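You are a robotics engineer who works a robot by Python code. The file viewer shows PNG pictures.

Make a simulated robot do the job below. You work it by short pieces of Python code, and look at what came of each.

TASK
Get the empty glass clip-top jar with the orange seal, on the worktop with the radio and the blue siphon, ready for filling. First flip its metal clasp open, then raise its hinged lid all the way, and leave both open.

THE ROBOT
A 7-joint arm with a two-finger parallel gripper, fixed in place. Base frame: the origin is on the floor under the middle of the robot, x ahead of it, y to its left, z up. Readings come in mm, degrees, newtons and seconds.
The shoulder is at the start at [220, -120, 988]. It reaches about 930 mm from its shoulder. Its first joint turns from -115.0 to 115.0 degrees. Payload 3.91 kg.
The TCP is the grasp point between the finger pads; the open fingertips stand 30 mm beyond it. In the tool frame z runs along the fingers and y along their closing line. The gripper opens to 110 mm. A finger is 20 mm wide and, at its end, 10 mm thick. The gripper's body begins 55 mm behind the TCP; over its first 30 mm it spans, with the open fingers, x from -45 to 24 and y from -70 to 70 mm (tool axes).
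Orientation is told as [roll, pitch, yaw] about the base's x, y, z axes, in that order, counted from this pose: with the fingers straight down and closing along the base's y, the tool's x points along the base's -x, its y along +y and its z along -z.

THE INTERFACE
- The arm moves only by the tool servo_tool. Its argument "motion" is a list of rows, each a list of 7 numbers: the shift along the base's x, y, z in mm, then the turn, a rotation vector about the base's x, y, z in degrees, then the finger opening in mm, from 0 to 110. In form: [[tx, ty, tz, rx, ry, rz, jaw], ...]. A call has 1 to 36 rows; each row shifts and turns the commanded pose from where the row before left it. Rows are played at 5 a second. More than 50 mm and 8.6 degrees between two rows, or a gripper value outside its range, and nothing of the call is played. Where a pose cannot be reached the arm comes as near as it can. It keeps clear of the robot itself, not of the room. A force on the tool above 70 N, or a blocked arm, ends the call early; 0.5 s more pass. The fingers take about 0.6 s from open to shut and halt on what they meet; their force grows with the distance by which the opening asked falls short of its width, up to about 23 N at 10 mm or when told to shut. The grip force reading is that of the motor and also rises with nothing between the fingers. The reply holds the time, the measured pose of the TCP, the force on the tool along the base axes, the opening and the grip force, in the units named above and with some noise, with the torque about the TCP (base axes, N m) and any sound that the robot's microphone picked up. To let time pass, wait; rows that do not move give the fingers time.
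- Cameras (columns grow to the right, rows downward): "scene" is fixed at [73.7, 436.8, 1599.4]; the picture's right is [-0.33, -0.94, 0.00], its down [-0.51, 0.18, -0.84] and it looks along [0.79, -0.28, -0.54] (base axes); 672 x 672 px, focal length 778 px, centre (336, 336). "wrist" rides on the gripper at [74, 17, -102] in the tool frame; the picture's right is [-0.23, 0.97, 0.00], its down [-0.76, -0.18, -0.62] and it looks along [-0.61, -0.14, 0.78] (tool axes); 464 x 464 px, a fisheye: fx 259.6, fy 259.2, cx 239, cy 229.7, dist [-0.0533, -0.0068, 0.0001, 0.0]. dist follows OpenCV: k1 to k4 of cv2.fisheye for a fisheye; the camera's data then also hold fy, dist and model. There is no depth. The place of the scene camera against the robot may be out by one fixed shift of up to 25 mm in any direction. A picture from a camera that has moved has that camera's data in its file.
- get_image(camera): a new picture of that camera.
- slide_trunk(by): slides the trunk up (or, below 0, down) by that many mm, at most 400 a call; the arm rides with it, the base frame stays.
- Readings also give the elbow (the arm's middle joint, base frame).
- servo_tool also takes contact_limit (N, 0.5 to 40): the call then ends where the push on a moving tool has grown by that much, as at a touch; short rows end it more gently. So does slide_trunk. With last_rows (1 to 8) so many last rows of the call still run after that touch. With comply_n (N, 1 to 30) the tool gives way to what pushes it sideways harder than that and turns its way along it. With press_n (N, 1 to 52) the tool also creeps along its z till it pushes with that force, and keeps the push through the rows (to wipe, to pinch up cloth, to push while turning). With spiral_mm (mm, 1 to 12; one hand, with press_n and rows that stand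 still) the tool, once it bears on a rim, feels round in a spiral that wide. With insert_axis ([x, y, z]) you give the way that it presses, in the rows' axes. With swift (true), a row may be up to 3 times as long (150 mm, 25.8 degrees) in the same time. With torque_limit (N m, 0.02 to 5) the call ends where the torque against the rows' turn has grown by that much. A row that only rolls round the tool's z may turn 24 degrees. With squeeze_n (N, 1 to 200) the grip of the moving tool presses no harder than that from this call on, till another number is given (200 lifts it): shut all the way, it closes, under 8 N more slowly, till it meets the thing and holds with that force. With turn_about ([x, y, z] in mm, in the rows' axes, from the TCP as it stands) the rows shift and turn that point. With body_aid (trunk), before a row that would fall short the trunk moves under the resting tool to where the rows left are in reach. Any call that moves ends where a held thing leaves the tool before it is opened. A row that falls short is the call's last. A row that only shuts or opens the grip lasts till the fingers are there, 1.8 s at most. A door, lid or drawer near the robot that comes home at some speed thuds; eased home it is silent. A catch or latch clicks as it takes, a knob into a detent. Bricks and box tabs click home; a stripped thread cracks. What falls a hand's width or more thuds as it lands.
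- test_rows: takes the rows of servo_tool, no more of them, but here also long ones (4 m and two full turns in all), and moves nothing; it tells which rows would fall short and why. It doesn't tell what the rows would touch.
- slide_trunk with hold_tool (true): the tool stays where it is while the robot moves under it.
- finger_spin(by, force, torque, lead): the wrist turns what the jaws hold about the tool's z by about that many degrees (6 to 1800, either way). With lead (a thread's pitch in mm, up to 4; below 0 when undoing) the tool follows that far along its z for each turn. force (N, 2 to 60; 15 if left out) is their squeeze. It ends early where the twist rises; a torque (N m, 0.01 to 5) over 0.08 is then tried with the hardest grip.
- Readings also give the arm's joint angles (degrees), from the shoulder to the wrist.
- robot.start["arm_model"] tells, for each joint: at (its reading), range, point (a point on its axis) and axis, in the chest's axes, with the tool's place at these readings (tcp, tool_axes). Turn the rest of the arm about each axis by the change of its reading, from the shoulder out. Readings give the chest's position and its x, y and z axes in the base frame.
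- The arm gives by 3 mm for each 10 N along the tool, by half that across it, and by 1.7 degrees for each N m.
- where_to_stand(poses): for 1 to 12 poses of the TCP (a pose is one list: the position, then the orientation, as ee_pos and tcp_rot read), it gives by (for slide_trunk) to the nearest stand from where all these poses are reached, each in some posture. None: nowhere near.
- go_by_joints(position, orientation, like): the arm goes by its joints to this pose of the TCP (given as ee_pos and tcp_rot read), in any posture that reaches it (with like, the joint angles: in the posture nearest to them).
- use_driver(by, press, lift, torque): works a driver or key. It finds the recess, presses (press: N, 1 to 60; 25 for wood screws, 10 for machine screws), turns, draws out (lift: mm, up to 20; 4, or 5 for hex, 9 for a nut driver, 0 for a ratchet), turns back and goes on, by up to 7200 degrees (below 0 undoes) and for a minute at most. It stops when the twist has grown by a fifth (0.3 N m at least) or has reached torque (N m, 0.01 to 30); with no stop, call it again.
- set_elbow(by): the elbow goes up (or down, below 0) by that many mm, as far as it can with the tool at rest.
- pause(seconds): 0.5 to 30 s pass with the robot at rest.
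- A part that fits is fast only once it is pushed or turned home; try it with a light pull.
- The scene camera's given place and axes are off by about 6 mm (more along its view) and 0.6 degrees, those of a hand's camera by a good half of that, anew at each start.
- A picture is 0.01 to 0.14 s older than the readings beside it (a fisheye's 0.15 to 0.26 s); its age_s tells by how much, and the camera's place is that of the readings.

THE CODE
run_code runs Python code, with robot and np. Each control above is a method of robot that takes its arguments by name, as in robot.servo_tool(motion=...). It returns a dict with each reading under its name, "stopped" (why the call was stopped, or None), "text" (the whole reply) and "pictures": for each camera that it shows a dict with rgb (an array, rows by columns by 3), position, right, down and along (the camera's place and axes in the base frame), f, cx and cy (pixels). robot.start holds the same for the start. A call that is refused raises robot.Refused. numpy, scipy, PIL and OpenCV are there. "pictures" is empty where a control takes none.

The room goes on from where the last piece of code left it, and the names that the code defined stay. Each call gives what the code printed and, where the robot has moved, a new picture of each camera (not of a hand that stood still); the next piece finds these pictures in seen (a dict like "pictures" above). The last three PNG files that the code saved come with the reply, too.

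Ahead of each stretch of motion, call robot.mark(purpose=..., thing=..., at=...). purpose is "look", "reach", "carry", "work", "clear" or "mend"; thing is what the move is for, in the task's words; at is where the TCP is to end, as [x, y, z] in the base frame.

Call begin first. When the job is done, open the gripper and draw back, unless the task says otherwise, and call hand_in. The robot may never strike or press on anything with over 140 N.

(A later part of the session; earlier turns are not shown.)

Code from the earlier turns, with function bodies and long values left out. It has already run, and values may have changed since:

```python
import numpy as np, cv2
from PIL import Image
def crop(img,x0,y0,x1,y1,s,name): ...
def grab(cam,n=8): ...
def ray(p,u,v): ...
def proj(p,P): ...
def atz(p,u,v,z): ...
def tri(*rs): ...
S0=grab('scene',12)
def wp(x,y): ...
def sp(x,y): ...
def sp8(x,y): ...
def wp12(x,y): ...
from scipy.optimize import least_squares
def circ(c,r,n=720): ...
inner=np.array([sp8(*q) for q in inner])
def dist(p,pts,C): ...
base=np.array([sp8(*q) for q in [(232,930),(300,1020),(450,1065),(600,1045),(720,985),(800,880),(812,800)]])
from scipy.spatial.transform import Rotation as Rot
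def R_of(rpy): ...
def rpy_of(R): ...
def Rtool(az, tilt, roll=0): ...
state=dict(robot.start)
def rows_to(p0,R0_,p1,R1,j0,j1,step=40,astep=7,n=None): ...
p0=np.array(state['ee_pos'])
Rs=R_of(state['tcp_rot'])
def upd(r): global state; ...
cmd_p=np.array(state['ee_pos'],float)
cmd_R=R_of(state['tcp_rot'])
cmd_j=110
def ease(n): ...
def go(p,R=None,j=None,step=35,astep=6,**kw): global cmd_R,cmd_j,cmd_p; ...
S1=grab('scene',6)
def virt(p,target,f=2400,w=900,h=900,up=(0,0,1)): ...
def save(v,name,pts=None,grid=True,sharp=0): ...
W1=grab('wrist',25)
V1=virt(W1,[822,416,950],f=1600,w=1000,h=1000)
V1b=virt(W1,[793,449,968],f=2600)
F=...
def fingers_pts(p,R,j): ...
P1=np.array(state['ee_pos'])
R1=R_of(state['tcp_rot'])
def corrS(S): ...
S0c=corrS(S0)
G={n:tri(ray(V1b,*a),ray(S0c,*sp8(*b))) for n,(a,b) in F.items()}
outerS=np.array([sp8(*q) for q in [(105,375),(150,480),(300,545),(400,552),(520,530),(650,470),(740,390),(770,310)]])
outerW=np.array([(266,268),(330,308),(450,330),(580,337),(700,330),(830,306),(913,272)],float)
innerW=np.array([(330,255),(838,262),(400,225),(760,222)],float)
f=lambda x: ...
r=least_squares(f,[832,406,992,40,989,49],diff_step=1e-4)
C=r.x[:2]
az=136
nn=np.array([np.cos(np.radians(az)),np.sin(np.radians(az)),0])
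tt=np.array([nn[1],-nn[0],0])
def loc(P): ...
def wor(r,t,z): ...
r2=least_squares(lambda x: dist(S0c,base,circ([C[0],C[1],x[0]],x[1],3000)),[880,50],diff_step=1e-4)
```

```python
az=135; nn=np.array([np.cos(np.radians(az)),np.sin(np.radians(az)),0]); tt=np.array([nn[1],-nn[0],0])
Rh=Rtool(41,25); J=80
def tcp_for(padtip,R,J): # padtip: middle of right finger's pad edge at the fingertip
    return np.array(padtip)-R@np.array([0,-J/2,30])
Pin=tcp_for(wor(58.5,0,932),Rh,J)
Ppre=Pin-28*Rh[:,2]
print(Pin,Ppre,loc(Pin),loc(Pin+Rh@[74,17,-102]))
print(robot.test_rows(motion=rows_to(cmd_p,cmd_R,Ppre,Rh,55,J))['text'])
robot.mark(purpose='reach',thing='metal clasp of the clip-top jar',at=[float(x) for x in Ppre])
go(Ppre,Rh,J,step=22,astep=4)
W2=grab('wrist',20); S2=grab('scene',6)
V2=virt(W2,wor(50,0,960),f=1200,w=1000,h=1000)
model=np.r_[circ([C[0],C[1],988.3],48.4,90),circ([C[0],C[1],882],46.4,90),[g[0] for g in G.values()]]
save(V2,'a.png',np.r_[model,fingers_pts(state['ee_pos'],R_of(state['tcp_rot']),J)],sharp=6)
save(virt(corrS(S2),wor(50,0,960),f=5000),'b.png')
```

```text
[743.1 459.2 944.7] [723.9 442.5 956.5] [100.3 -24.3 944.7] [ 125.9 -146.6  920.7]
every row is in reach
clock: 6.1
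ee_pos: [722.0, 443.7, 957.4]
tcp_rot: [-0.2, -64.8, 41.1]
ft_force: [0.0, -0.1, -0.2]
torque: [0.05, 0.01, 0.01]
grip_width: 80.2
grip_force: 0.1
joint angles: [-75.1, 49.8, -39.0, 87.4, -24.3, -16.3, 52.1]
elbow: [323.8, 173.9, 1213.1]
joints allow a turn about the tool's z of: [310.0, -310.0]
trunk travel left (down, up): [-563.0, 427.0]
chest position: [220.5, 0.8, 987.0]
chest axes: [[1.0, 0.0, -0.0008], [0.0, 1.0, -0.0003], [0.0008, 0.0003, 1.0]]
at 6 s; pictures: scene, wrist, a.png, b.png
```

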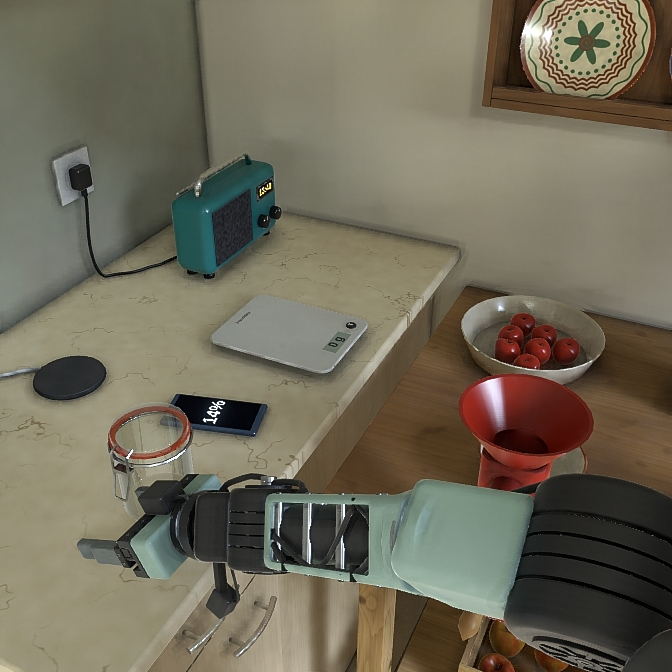

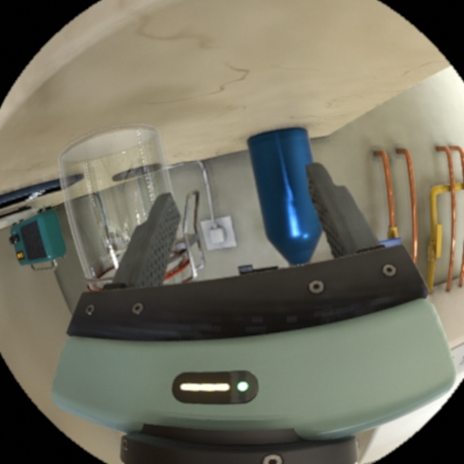

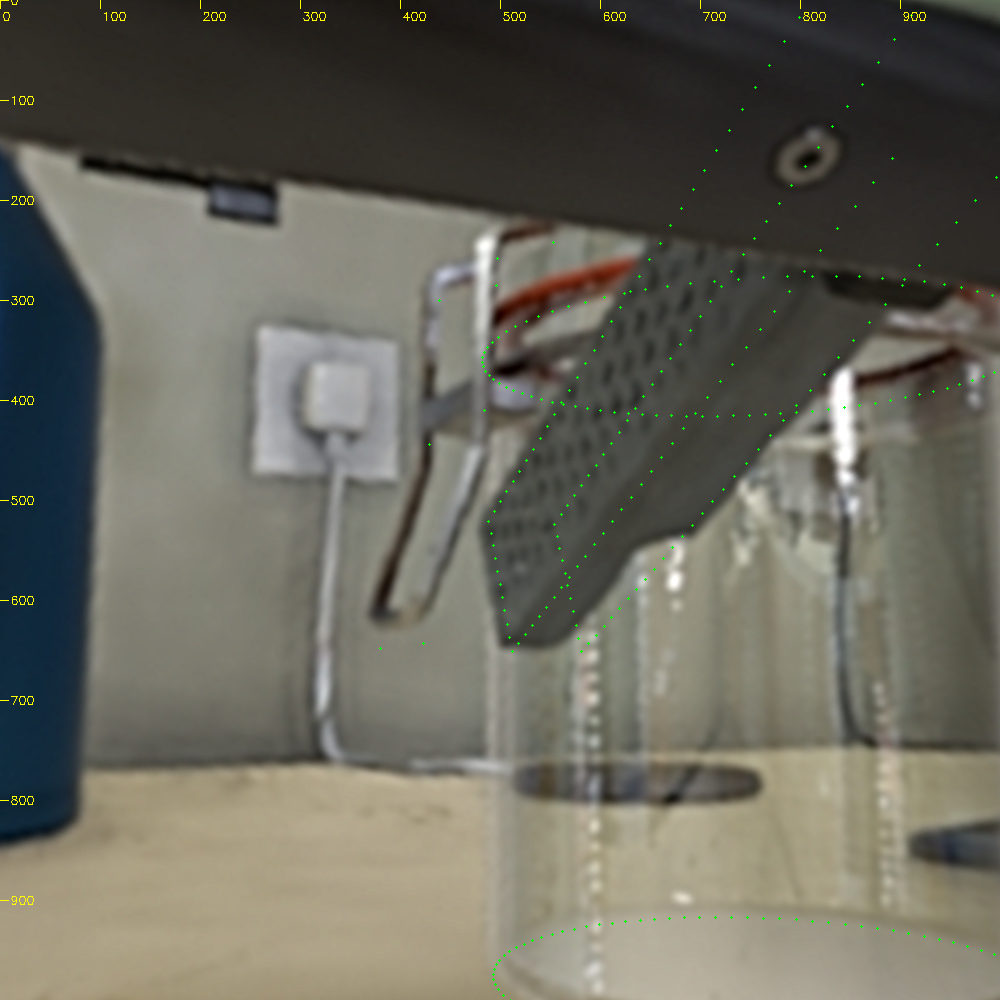

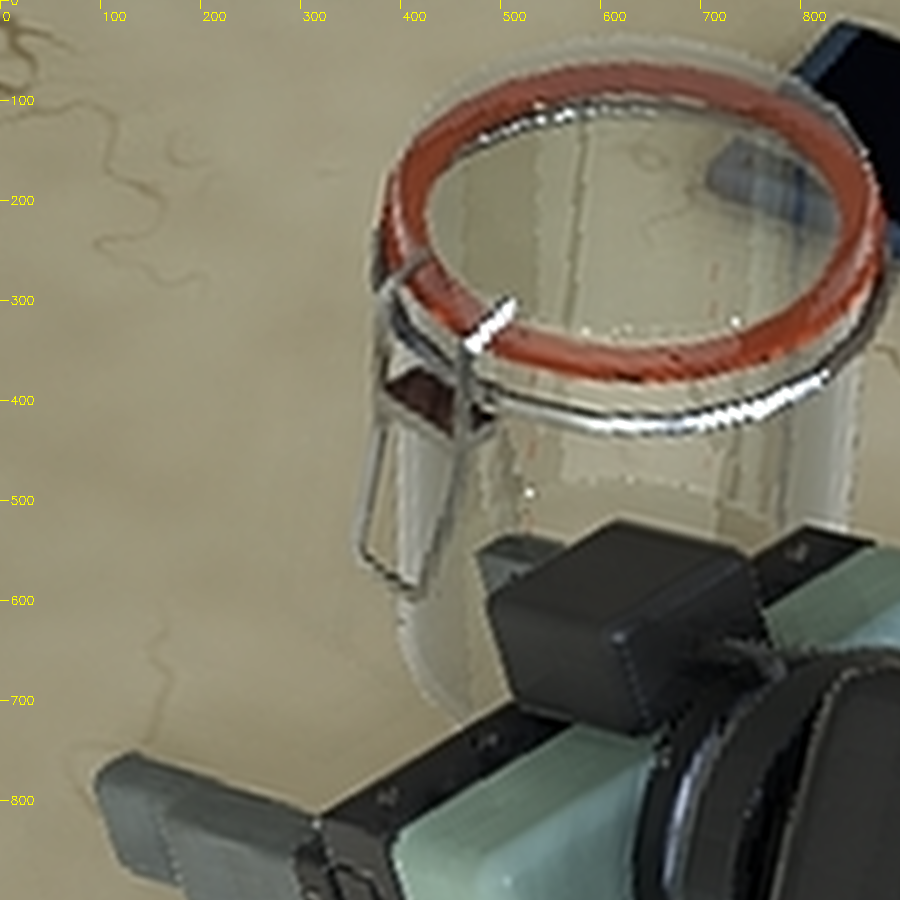

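```python
def meas(n=12):
    P=[];Q=[];Fz=[]
    for i in range(n):
        r=robot.get_image(camera='wrist'); P.append(r['ee_pos']);Q.append(r['tcp_rot']);Fz.append(r['ft_force'])
    return np.mean(P,0),np.mean(Q,0),np.mean(Fz,0),np.std(P,0),np.std(Fz,0)
m=meas(); print(m)
off=m[0]-cmd_p; print('offset',off, off@nn, off@tt)
Pin=tcp_for(wor(59,0,934.5),Rh,J)
robot.mark(purpose='reach',thing='metal clasp of the clip-top jar',at=[float(x) for x in Pin])
go(Pin-off*0.7,Rh,J,step=6,contact_limit=2.0)
m=meas(); print(m, loc(m[0]+R_of(m[1])@[0,-J/2,30]))
def look(tgt=None,f=1200,fs=5000):
    global W,S,V,VS
    tgt=wor(50,0,960) if tgt is None else tgt
    W=grab('wrist',15); S=corrS(grab('scene',6))
    V=virt(W,tgt,f=f); save(V,'a.png',sharp=5)
    VS=virt(S,tgt,f=fs); save(VS,'b.png')
look()
```

```text
Traceback (most recent call last):
  File "code10", line 7, in <module>
    m=meas(); print(m)
  File "code10", line 5, in meas
    r=robot.get_image(camera='wrist'); P.append(r['ee_pos']);Q.append(r['tcp_rot']);Fz.append(r['ft_force'])
                                                ~^^^^^^^^^^
KeyError: 'ee_pos'
at 6 s; pictures: none, as the robot has not moved
```

```python
print(robot.get_image(camera='wrist').keys())
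off=np.array(state['ee_pos'])-cmd_p; print('offset',off, off@nn, off@tt)
print('from camera', W2['position']-R_of(state['tcp_rot'])@[74,17,-102], W1['position']-R1@[74,17,-102],P1)
Pin=tcp_for(wor(59,0,934.5),Rh,J)
robot.mark(purpose='reach',thing='metal clasp of the clip-top jar',at=[float(x) for x in Pin])
go(Pin-off*0.7,Rh,J,step=6,contact_limit=2.0)
def tip(): return loc(np.array(state['ee_pos'])+R_of(state['tcp_rot'])@[0,-state['grip_width']/2,30])
print(tip())
def look(tgt=None,f=1200,fs=5000):
    global W,S,V,VS
    tgt=wor(50,0,960) if tgt is None else tgt
    W=grab('wrist',15); S=corrS(grab('scene',6))
    V=virt(W,tgt,f=f); save(V,'a.png',sharp=5)
    VS=virt(S,tgt,f=fs); save(VS,'b.png')
look()
```

```text
dict_keys(['stopped', 'text', 'taken', 'pictures'])
offset [-1.9  1.2  0.9] 2.1830468785281534 -0.5508611193504371
from camera [721.1 445.4 957.7] [ 710.6  388.8 1028.2] [ 710.3  388.9 1029.1]
clock: 7.7
ee_pos: [742.7, 459.9, 946.8]
tcp_rot: [-0.3, -64.7, 41.1]
ft_force: [-0.3, -0.5, 0.5]
torque: [0.01, 0.04, -0.03]
grip_width: 80.2
grip_force: 0.0
joint angles: [-71.2, 52.9, -35.7, 80.8, -25.7, -13.7, 52.9]
elbow: [345.9, 179.7, 1193.2]
joints allow a turn about the tool's z of: [310.0, -320.0]
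trunk travel left (down, up): [-563.0, 427.0]
chest position: [220.6, 0.9, 986.9]
chest axes: [[1.0, 0.0, -0.0009], [0.0, 1.0, -0.0003], [0.0009, 0.0003, 1.0]]
[ 59.1   0.  934.1]
at 8 s; pictures: scene, wrist, a.png, b.png
```

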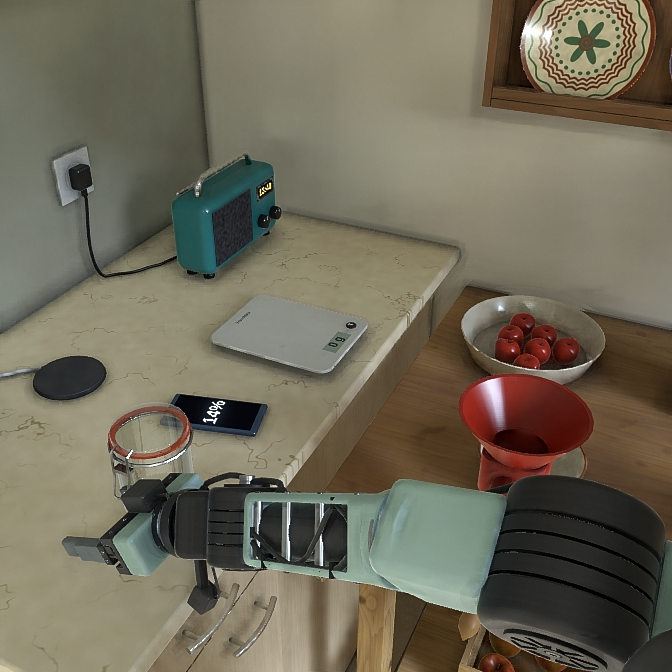

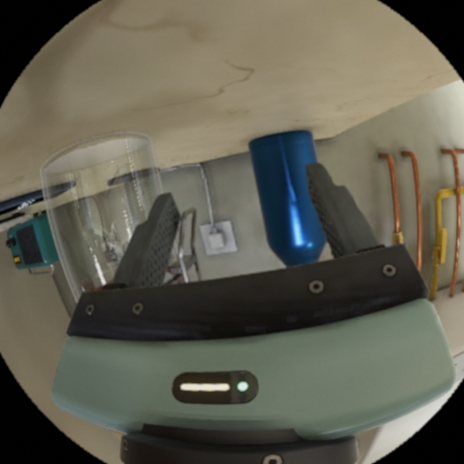

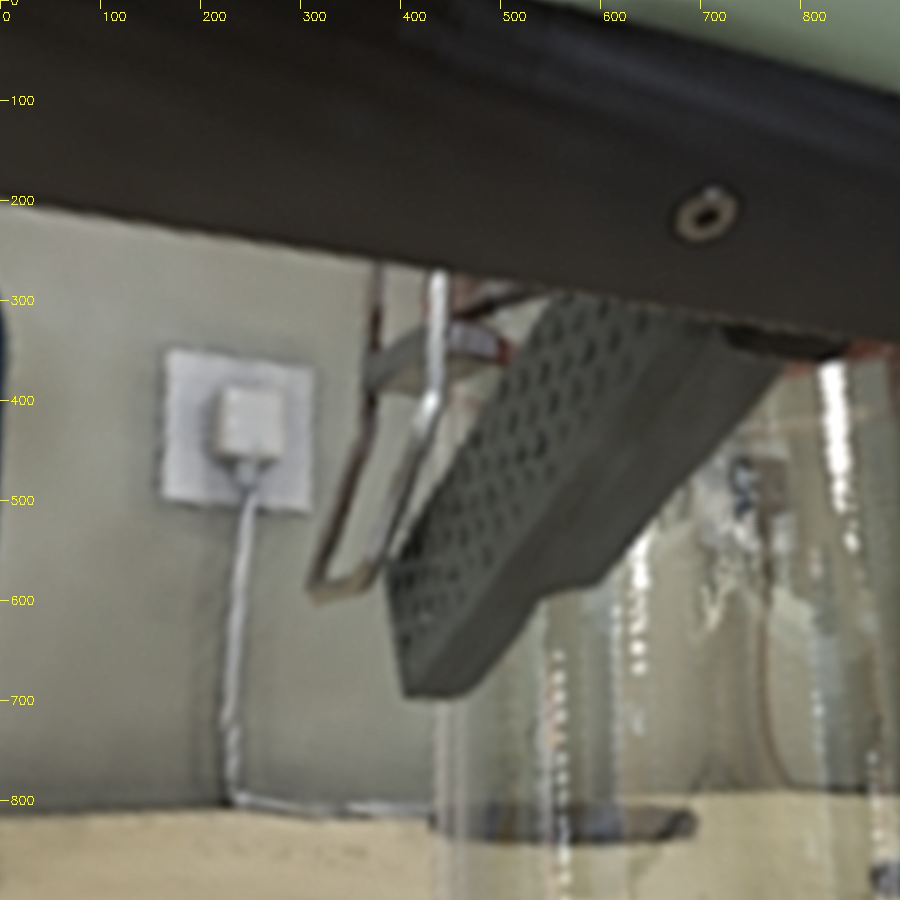

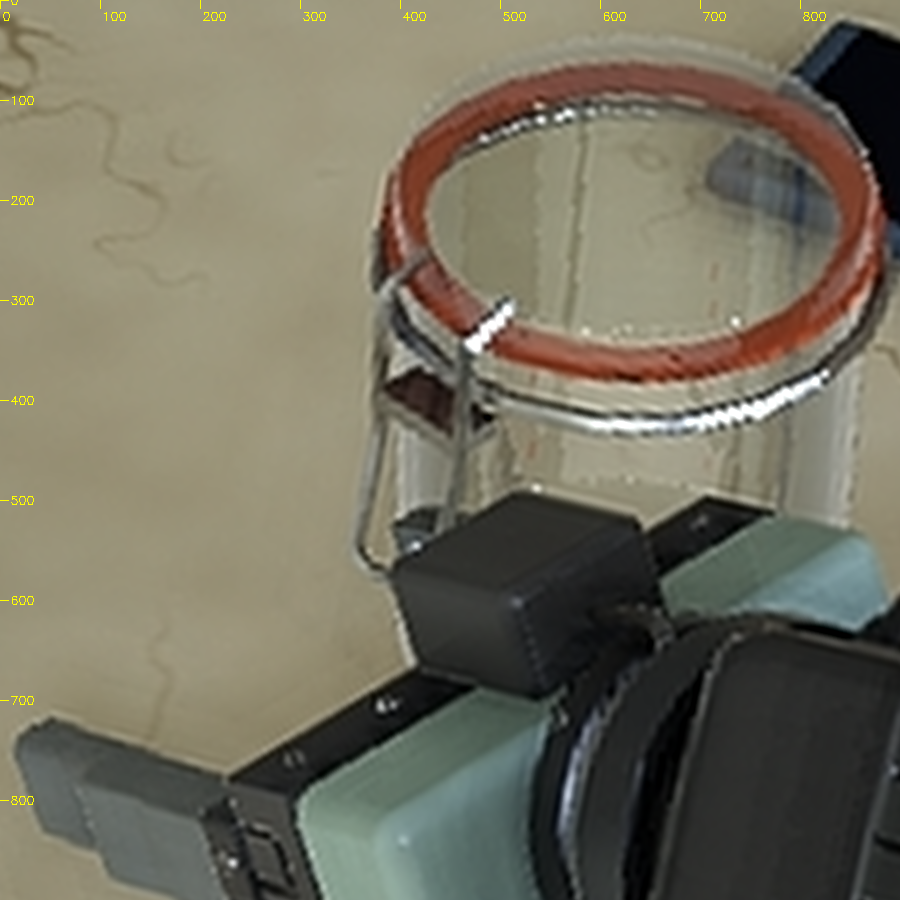

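```python
off=np.array(state['ee_pos'])-cmd_p
P=tcp_for(wor(76,4,939),Rh,J)
robot.mark(purpose='work',thing='metal clasp of the clip-top jar',at=[float(x) for x in P])
go(P-off,Rh,J,step=3,contact_limit=8.0)
print(tip()); look()
```

```text
clock: 9.2
ee_pos: [734.5, 474.7, 952.1]
tcp_rot: [-0.2, -64.7, 41.1]
ft_force: [-0.5, -0.9, -0.1]
torque: [-0.01, 0.0, -0.02]
grip_width: 80.2
grip_force: 0.1
joint angles: [-72.2, 53.1, -35.5, 79.2, -25.1, -11.6, 52.9]
elbow: [338.2, 183.1, 1193.4]
joints allow a turn about the tool's z of: [310.0, -330.0]
trunk travel left (down, up): [-563.0, 427.0]
chest position: [220.5, 0.9, 986.9]
chest axes: [[1.0, 0.0, -0.0009], [0.0, 1.0, -0.0003], [0.0009, 0.0003, 1.0]]
[ 75.4   4.8 939.3]
at 9 s; pictures: scene, wrist, a.png, b.png
```

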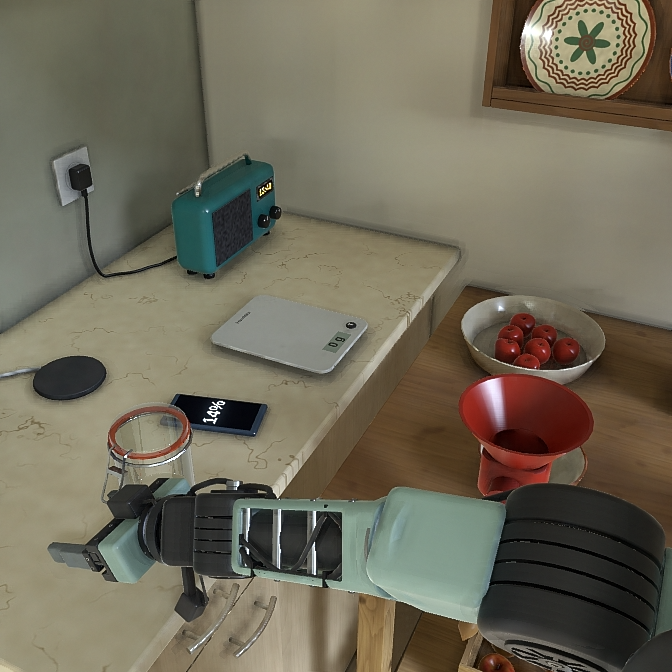

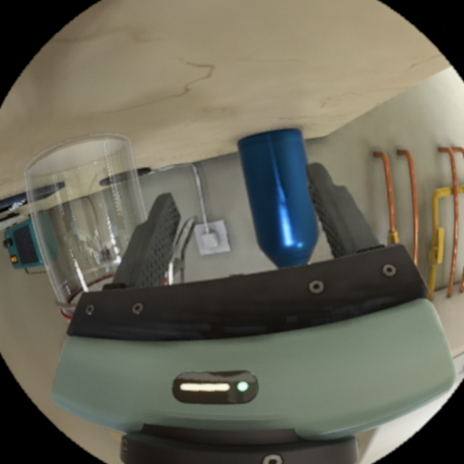

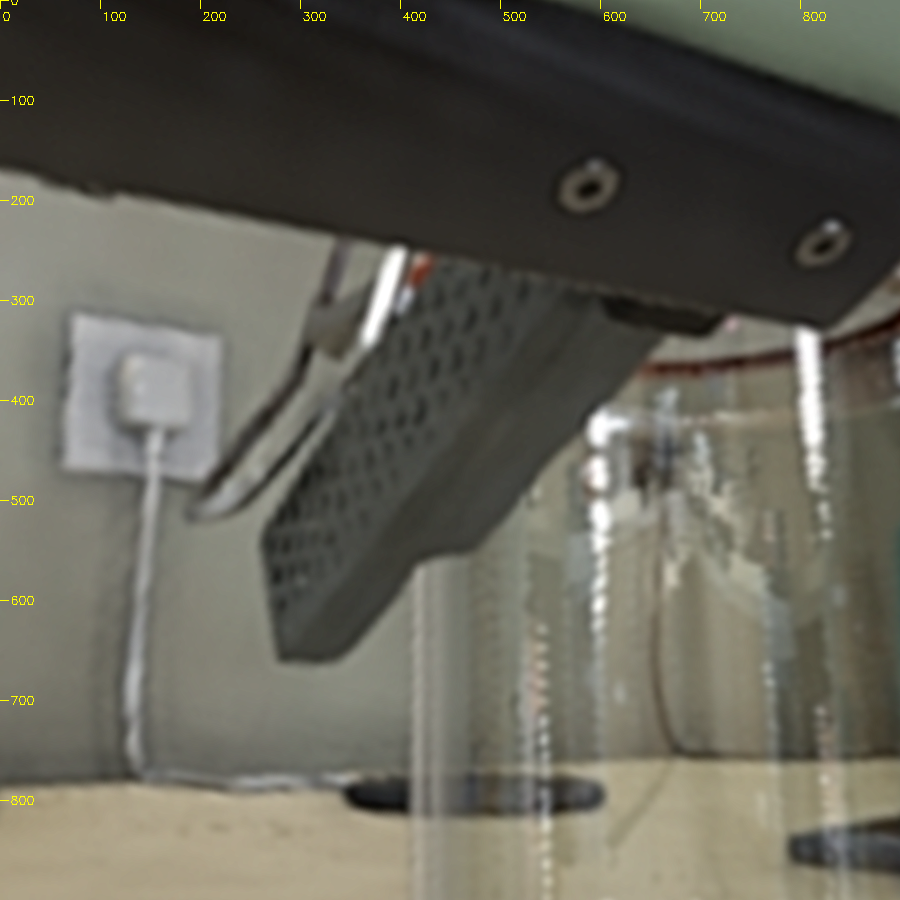

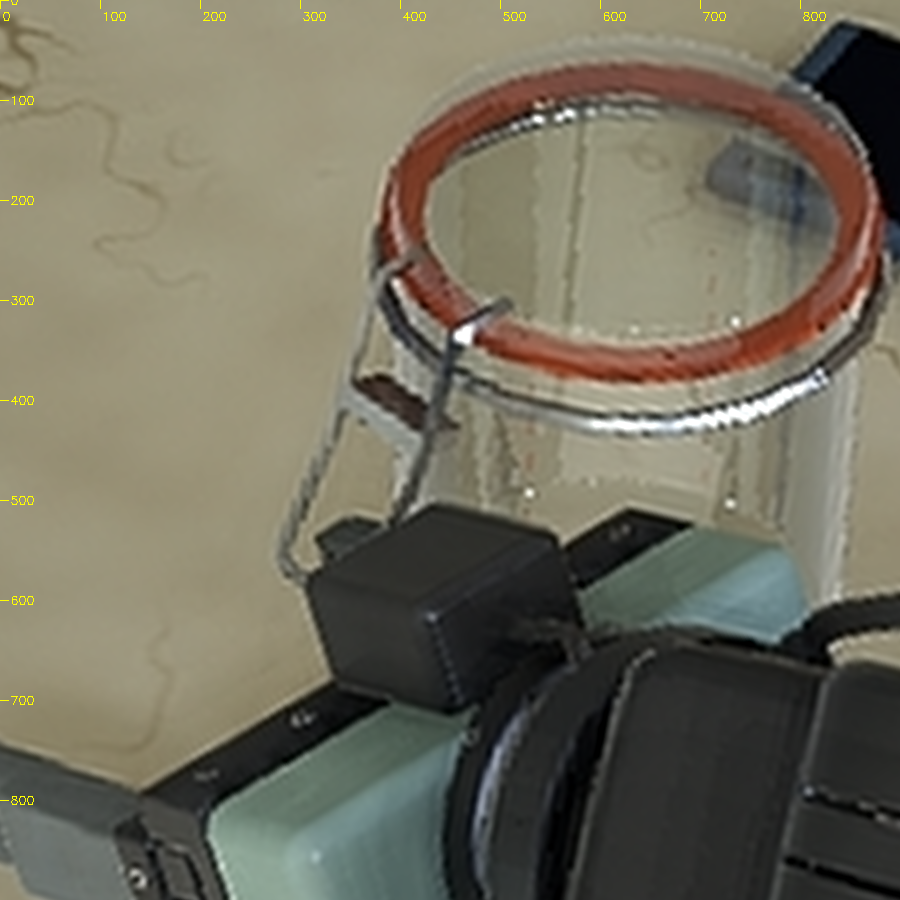

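```python
piv=np.array([46.,1001.])
def path(pts,Rs_=None,js=None,**kw):
    # pts: commanded TCP positions
    global cmd_p,cmd_R,cmd_j
    rows=[];p=cmd_p.copy();R=cmd_R.copy();j=cmd_j
    for i,q in enumerate(pts):
        Rn=R if Rs_ is None else Rs_[i]; j=j if js is None else js[i]
        rows.append([float(x) for x in list(np.array(q)-p)+list(Rot.from_matrix(Rn@R.T).as_rotvec(degrees=True))+[j]])
        p=np.array(q);R=Rn
    if kw.pop('test',False): print(robot.test_rows(motion=rows)['text']); return
    r=upd(robot.servo_tool(motion=rows,**kw))
    if r['stopped']: cmd_p=np.array(r['ee_pos'],float); cmd_R=R_of(r['tcp_rot'])
    else: cmd_p=p; cmd_R=R
    cmd_j=j
    return r
def hookpose(phi,rad,t=8):
    r=piv[0]+rad*np.sin(np.radians(phi)); z=piv[1]-rad*np.cos(np.radians(phi))
    return tcp_for(wor(r-1,t,z-11-(t+9)*np.tan(np.radians(25))),Rh,J)
phis=np.linspace(40,112,14)
pts=[hookpose(ph,53,min(5+i,9))-off for i,ph in enumerate(phis)]
print(loc(cmd_p),loc(pts[0]),loc(pts[-1]))
path(pts,test=True)
robot.mark(purpose='work',thing='metal clasp of the clip-top jar',at=[float(x) for x in pts[-1]+off])
path(pts,contact_limit=4.0)
print(tip()); look(wor(55,0,1000),f=900,fs=4000)
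```

```text
[116.  -20.2 951.4] [119.1 -19.2 955.3] [ 134.1  -15.2 1013.9]
every row is in reach
clock: 12.6
ee_pos: [723.8, 489.9, 1015.0]
tcp_rot: [-0.2, -64.7, 41.1]
ft_force: [-0.7, 0.6, -0.3]
torque: [0.01, 0.0, 0.01]
grip_width: 80.2
grip_force: 0.0
joint angles: [-68.8, 47.1, -27.2, 74.4, -29.2, -1.8, 50.4]
elbow: [347.2, 158.2, 1221.3]
joints allow a turn about the tool's z of: [250.0, -340.0]
trunk travel left (down, up): [-563.0, 427.0]
chest position: [220.5, 0.9, 986.9]
chest axes: [[1.0, 0.0, -0.0009], [0.0, 1.0, -0.0003], [0.0009, 0.0003, 1.0]]
[  93.7    7.9 1002.2]
at 13 s; pictures: scene, wrist, a.png, b.png
```

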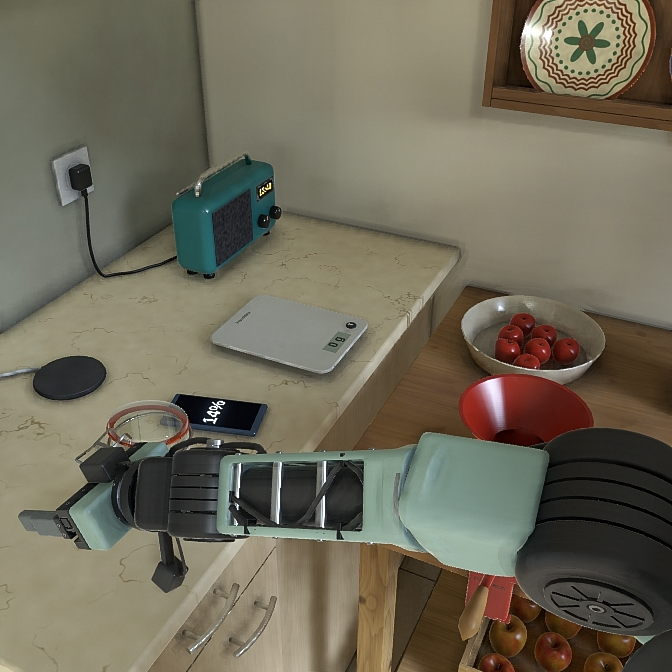

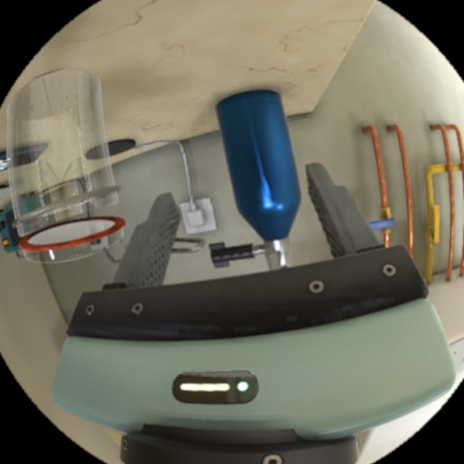

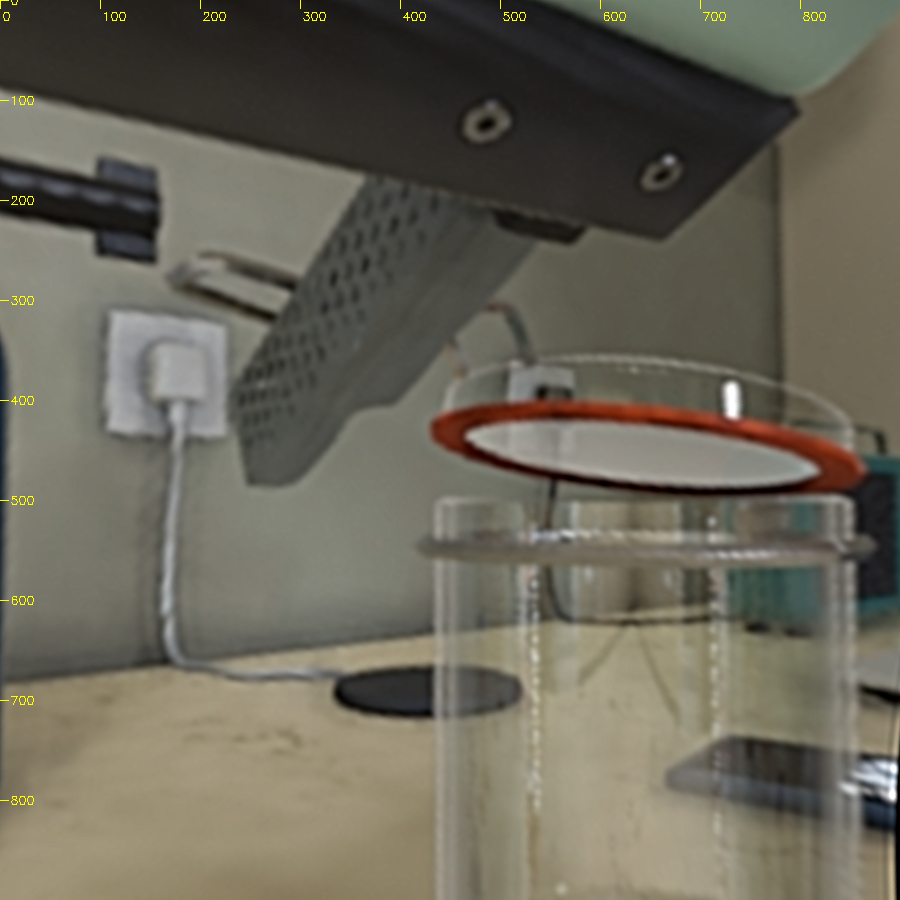

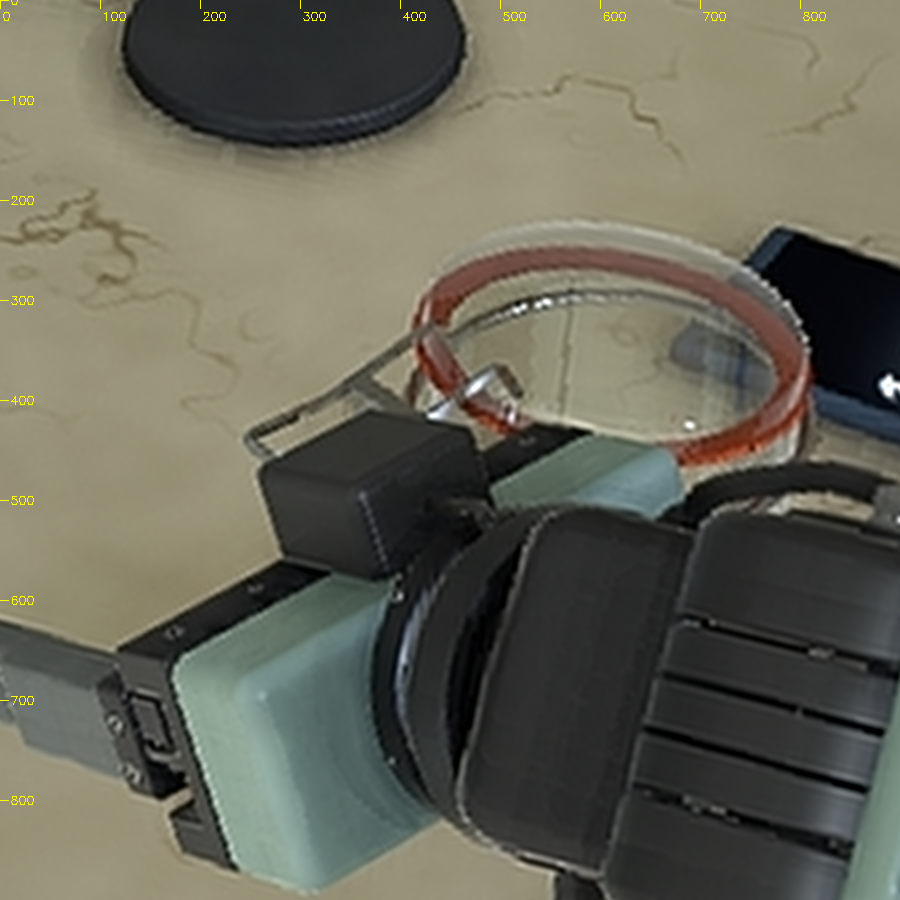

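```python
W3,S3,V3,VS3=W,S,V,VS
for n,a,b in [('near knee',(503,308),(497,370)),('near pin',(530,360),(520,397)),('far knee',(450,345),(428,328)),('far tail',(172,277),(248,438))]:
    P,e=tri(ray(V3,*a),ray(VS3,*b)); print(n,loc(P),e)
def att(v,u,w,t):
    o,d=ray(v,u,w); s=(t-loc(o)[1])/(d@tt); return loc(o+s*d)
for n,a,t in [('near knee',(503,308),-11),('near pin',(530,360),-11),('far knee',(450,345),11),('far pin',(463,378),11),('near tail',(210,260),-8),('far tail',(172,277),9)]: print(n,att(V3,*a,t))
for n,a,t in [('near knee',(497,370),-11),('near pin',(520,397),-11),('far knee',(428,328),11),('tooth',(355,385),11),('far tail',(248,438),9)]: print('S',n,att(VS3,*a,t))
def rot2(p,c,a): # (r,z), positive raises the front
    a=np.radians(a); p=np.array(p,float)-c
    return np.stack([c[0]+p[...,0]*np.cos(a)-p[...,1]*np.sin(a), c[1]+p[...,0]*np.sin(a)+p[...,1]*np.cos(a)],-1)
def W3d(rz,t): 
    rz=np.atleast_2d(rz); return np.array([C[0],C[1],0])+rz[:,:1]*nn+np.reshape(t,(-1,1))*tt+rz[:,1:]*np.array([0,0,1.])
def ring(rad,z,H,al,n=120):
    a=np.linspace(0,2*np.pi,n); return W3d(rot2(np.c_[rad*np.cos(a),np.full(n,z)],H,al),rad*np.sin(a))
H=np.array([-52.,989])
save(V3,'a.png',np.r_[ring(48.4,990,H,8),ring(46.4,987,H,0),ring(49,977,H,0)],sharp=5)
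save(VS3,'b.png',np.r_[ring(48.4,989,H,8),ring(39.6,990,H,8)])
save(virt(W3,wor(0,0,995),f=1300,w=1000,h=700),'c.png',sharp=5)
```

```text
near knee [  49.9   -9.9 1026.7] [0.1, 0.1]
near pin [  44.6  -12.  1017. ] [0.3, 0.3]
far knee [  45.6   14.7 1023.2] [1.6, 1.6]
far tail [ 107.    10.6 1027.7] [0.7, 0.7]
near knee [  51.   -11.  1026.3]
near pin [  44.1  -11.  1017.2]
far knee [  46.4   11.  1022.8]
far pin [  42.9   11.  1016.1]
near tail [ 107.5   -8.  1026.8]
far tail [ 106.8    9.  1027.6]
S near knee [  50.7  -11.  1027.8]
S near pin [  43.1  -11.  1015.6]
S far knee [  51.4   11.  1028.1]
S tooth [  74.7   11.  1024.2]
S far tail [ 109.2    9.  1029.5]
at 13 s; pictures: a.png, b.png, c.png
```

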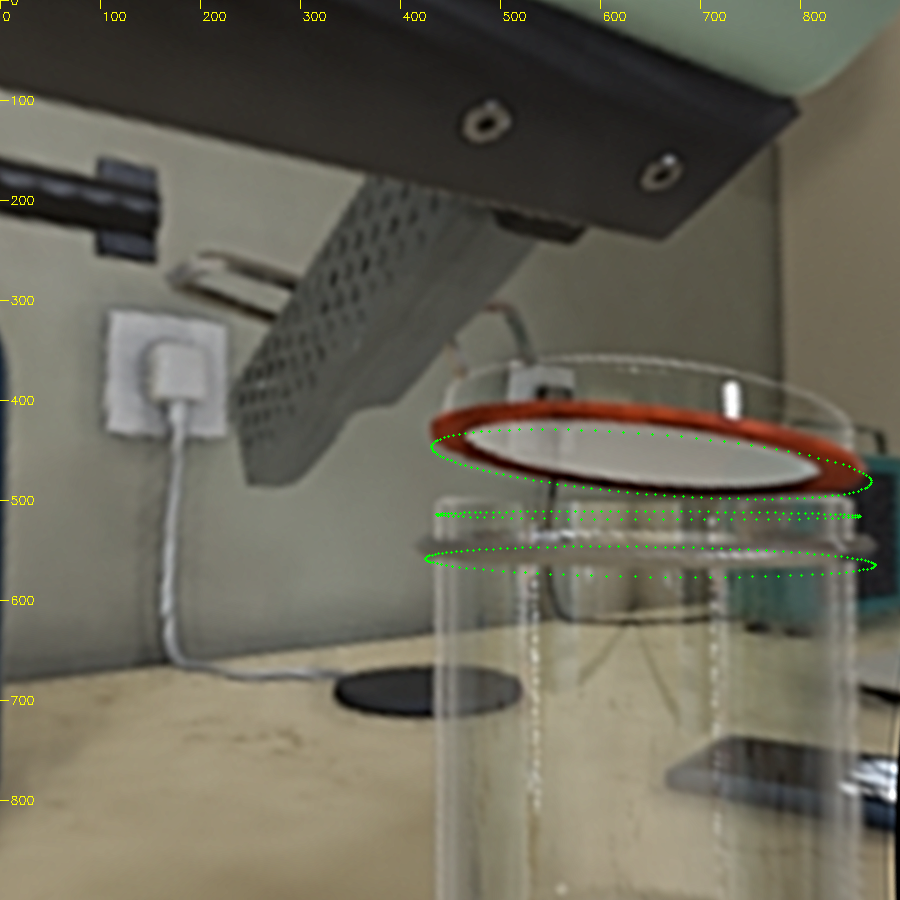

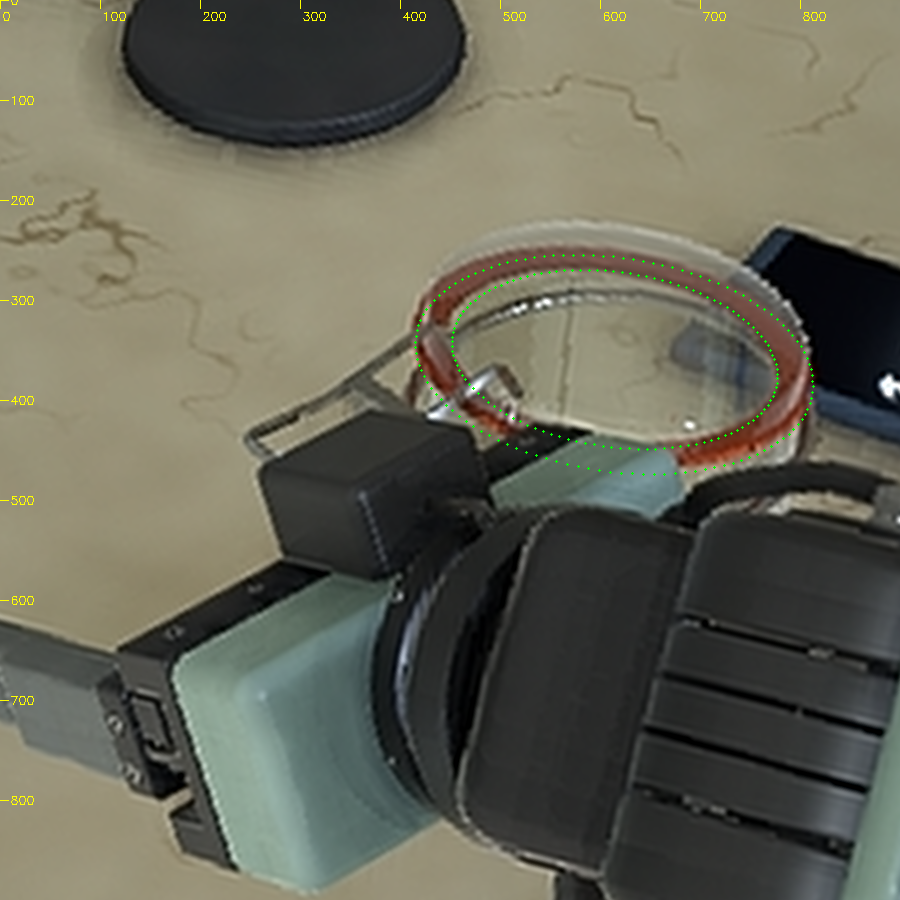

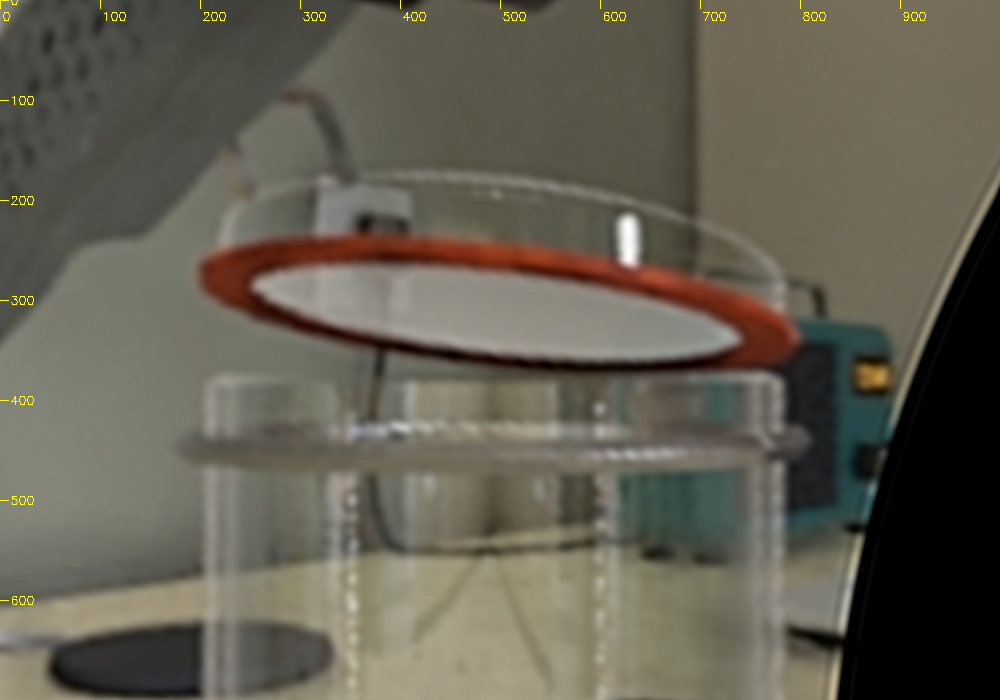

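```python
def cornerpose(r,z,t=9):  # finger's upper edge on its back face, at the near wire
    return tcp_for(wor(r+9,t,z-11-(t+9)*np.tan(np.radians(25))),Rh,J)
pts=[cornerpose(*q)-off for q in [(89,1024),(93,1029),(94.5,1035),(94,1041),(92.8,1046),(91,1050.5)]]
robot.mark(purpose='work',thing='metal clasp of the clip-top jar',at=[float(x) for x in pts[-1]+off])
path(pts,contact_limit=4.0)
print(tip()); look(wor(45,0,1020),f=900,fs=4000)
```

```text
clock: 14.4
ee_pos: [720.2, 495.0, 1044.1]
tcp_rot: [-0.3, -64.7, 41.1]
ft_force: [-0.4, -0.4, -0.1]
torque: [0.04, 0.01, -0.01]
grip_width: 80.2
grip_force: 0.0
joint angles: [-66.7, 44.6, -22.7, 72.2, -30.3, 2.6, 48.3]
elbow: [347.7, 141.4, 1236.7]
joints allow a turn about the tool's z of: [220.0, -260.0]
trunk travel left (down, up): [-563.0, 427.0]
chest position: [220.5, 0.9, 986.9]
chest axes: [[1.0, 0.0001, -0.0009], [-0.0001, 1.0, -0.0002], [0.0009, 0.0002, 1.0]]
[  99.8    8.9 1031.4]
at 14 s; pictures: scene, wrist, a.png, b.png
```

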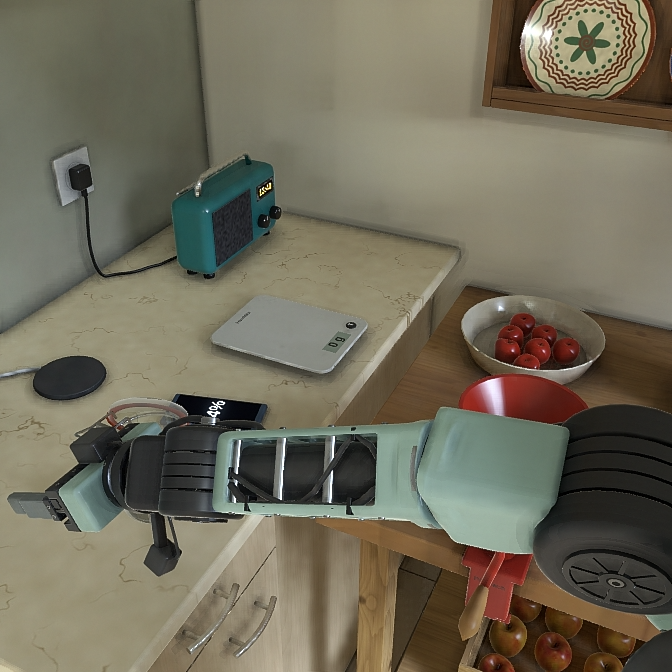

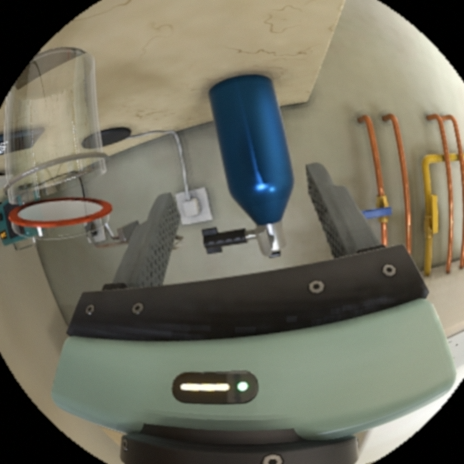

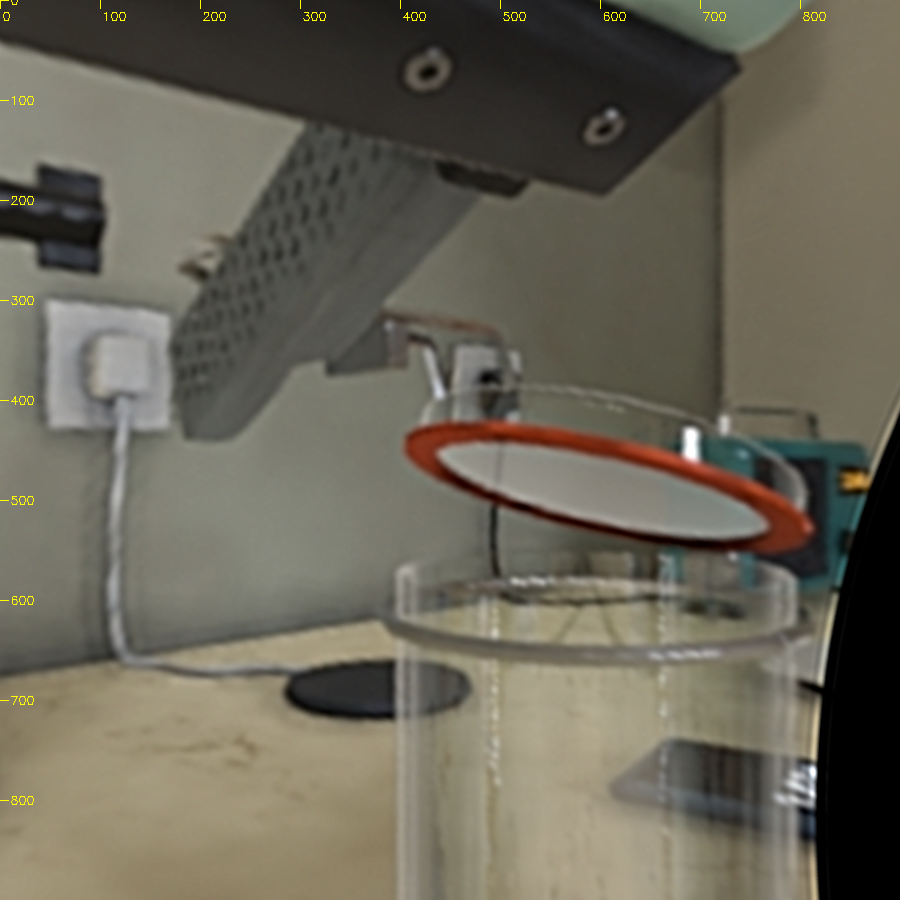

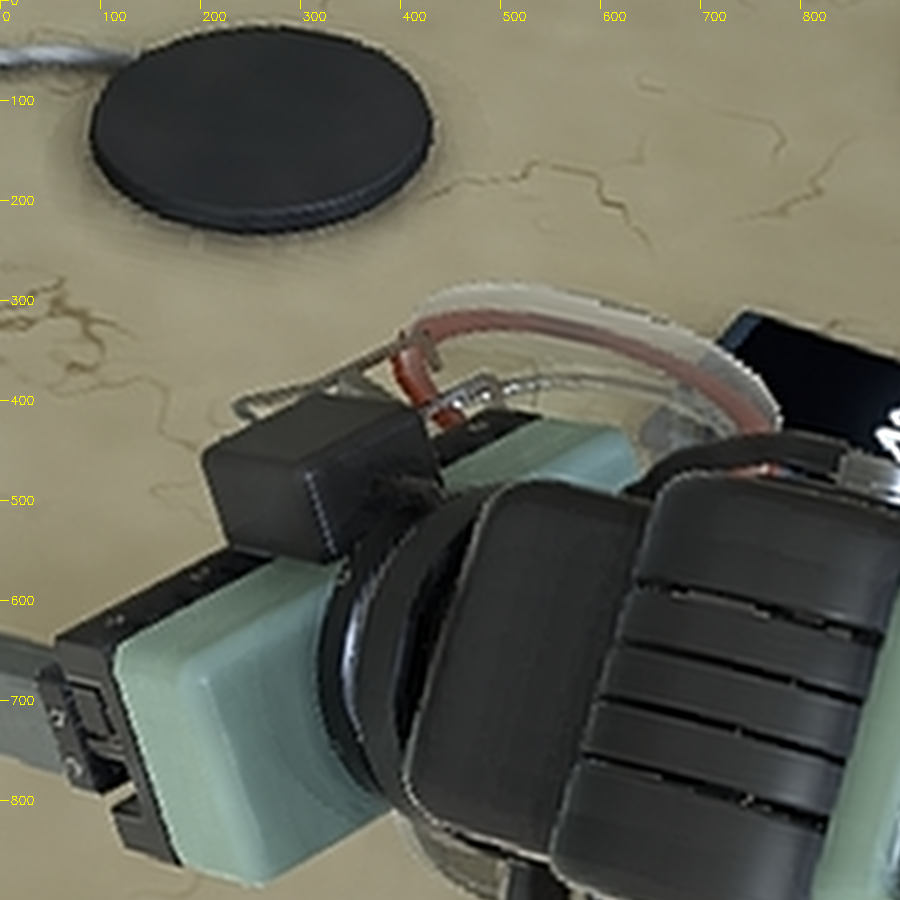

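```python
W4,S4,V4,VS4=W,S,V,VS
for n,a,t in [('near knee',(497,332),-11),('near pin',(510,385),-11),('far knee',(428,342),11),('far pin',(440,395),11),('near tail',(220,245),-8),('far tail',(183,265),9)]: print(n,att(V4,*a,t))
for n,a,t in [('near knee',(490,382),-11),('far knee',(420,335),11),('far pin',(438,365),11),('far tail',(236,403),9)]: print('S',n,att(VS4,*a,t))
print('rim')
for v in (V3,V4): pass
def redfit(Wp,al0,H0,name=None,fixH=True):
    # fit lid angle to the red seal's pixels
    v=virt(Wp,W3d(rot2([0,991.],H0,al0),0)[0],f=1000)
    im=v['rgb'].astype(float); red=im[...,0]-0.5*(im[...,1]+im[...,2])
    m=(red>0.42*im[...,0])&(im[...,0]>45)
    pr=proj(v,ring(44,991,H0,al0,200))
    yy,xx=np.nonzero(m); P=np.c_[xx,yy][::15].astype(float)
    from scipy.spatial import cKDTree
    P=P[cKDTree(pr).query(P)[0]<70]
    def res(x):
        a=np.linspace(0,2*np.pi,1500); al=np.radians(x[2])
        Q=W3d(np.c_[x[0]+44*np.cos(a)*np.cos(al),x[1]+44*np.cos(a)*np.sin(al)],44*np.sin(a)+x[3])
        return np.r_[cKDTree(proj(v,Q)).query(P)[0],x[3]*5]
    c=rot2([0,991.],H0,al0)
    r=least_squares(res,[c[0],c[1],al0,0.1],diff_step=[1e-2,1e-4,1e-2,1],loss='soft_l1',f_scale=15)
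    return r.x,np.mean(r.fun)
print(redfit(W3,9,H),redfit(W4,17,H))
```

```text
near knee [  42.4  -11.  1043.3]
near pin [  38.7  -11.  1033. ]
far knee [  41.5   11.  1043.4]
far pin [  38.1   11.  1032.1]
near tail [ 100.8   -8.  1052.1]
far tail [  98.9    9.  1051.9]
S near knee [  43.1  -11.  1044.8]
S far knee [  43.8   11.  1046.8]
S far pin [  38.    11.  1035.1]
S far tail [ 102.3    9.  1060.1]
rim
(array([   3.5, 1000. ,   10. ,   -2.7]), np.float64(5.728579365660992)) (array([   0.1, 1009.4,   19.2,   -2.5]), np.float64(5.5666479052452384))
at 14 s; pictures: none, as the robot has not moved
```

```python
H=np.array([-50.,992.])
def lidpt(al,along,perp=9.4): return rot2(H+[along,perp],H,al)
als=np.linspace(22,75,19)
pts=[cornerpose(*lidpt(a,np.interp(a,[19,28,45,80],[152.4,150,150,158])),t=np.interp(a,[40,75],[9,6]))-off for a in als]
path(pts,test=True)
robot.mark(purpose='work',thing='hinged lid of the clip-top jar',at=[float(x) for x in pts[-1]+off])
path(pts,contact_limit=3.0)
print(tip()); look(wor(-20,0,1050),f=750,fs=2800)
print(redfit(W,75,H))
```

```text
every row is in reach
clock: 20.7
ee_pos: [794.8, 414.9, 1140.9]
tcp_rot: [-0.1, -64.7, 41.1]
ft_force: [-1.2, 0.9, -0.4]
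torque: [-0.02, -0.02, -0.01]
grip_width: 80.2
grip_force: 0.0
joint angles: [-38.8, 37.4, 8.8, 65.8, -29.3, 13.7, 25.7]
elbow: [421.8, 48.5, 1266.2]
joints allow a turn about the tool's z of: [210.0, -220.0]
trunk travel left (down, up): [-563.0, 427.0]
chest position: [220.7, 0.7, 986.9]
chest axes: [[1.0, 0.0, -0.001], [0.0, 1.0, -0.0001], [0.001, 0.0001, 1.0]]
[  -9.5    5.2 1128.1]
(array([ -40.3, 1039.9,   75.5,   -0.1]), np.float64(10.353063298598697))
at 21 s; pictures: scene, wrist, a.png, b.png
```

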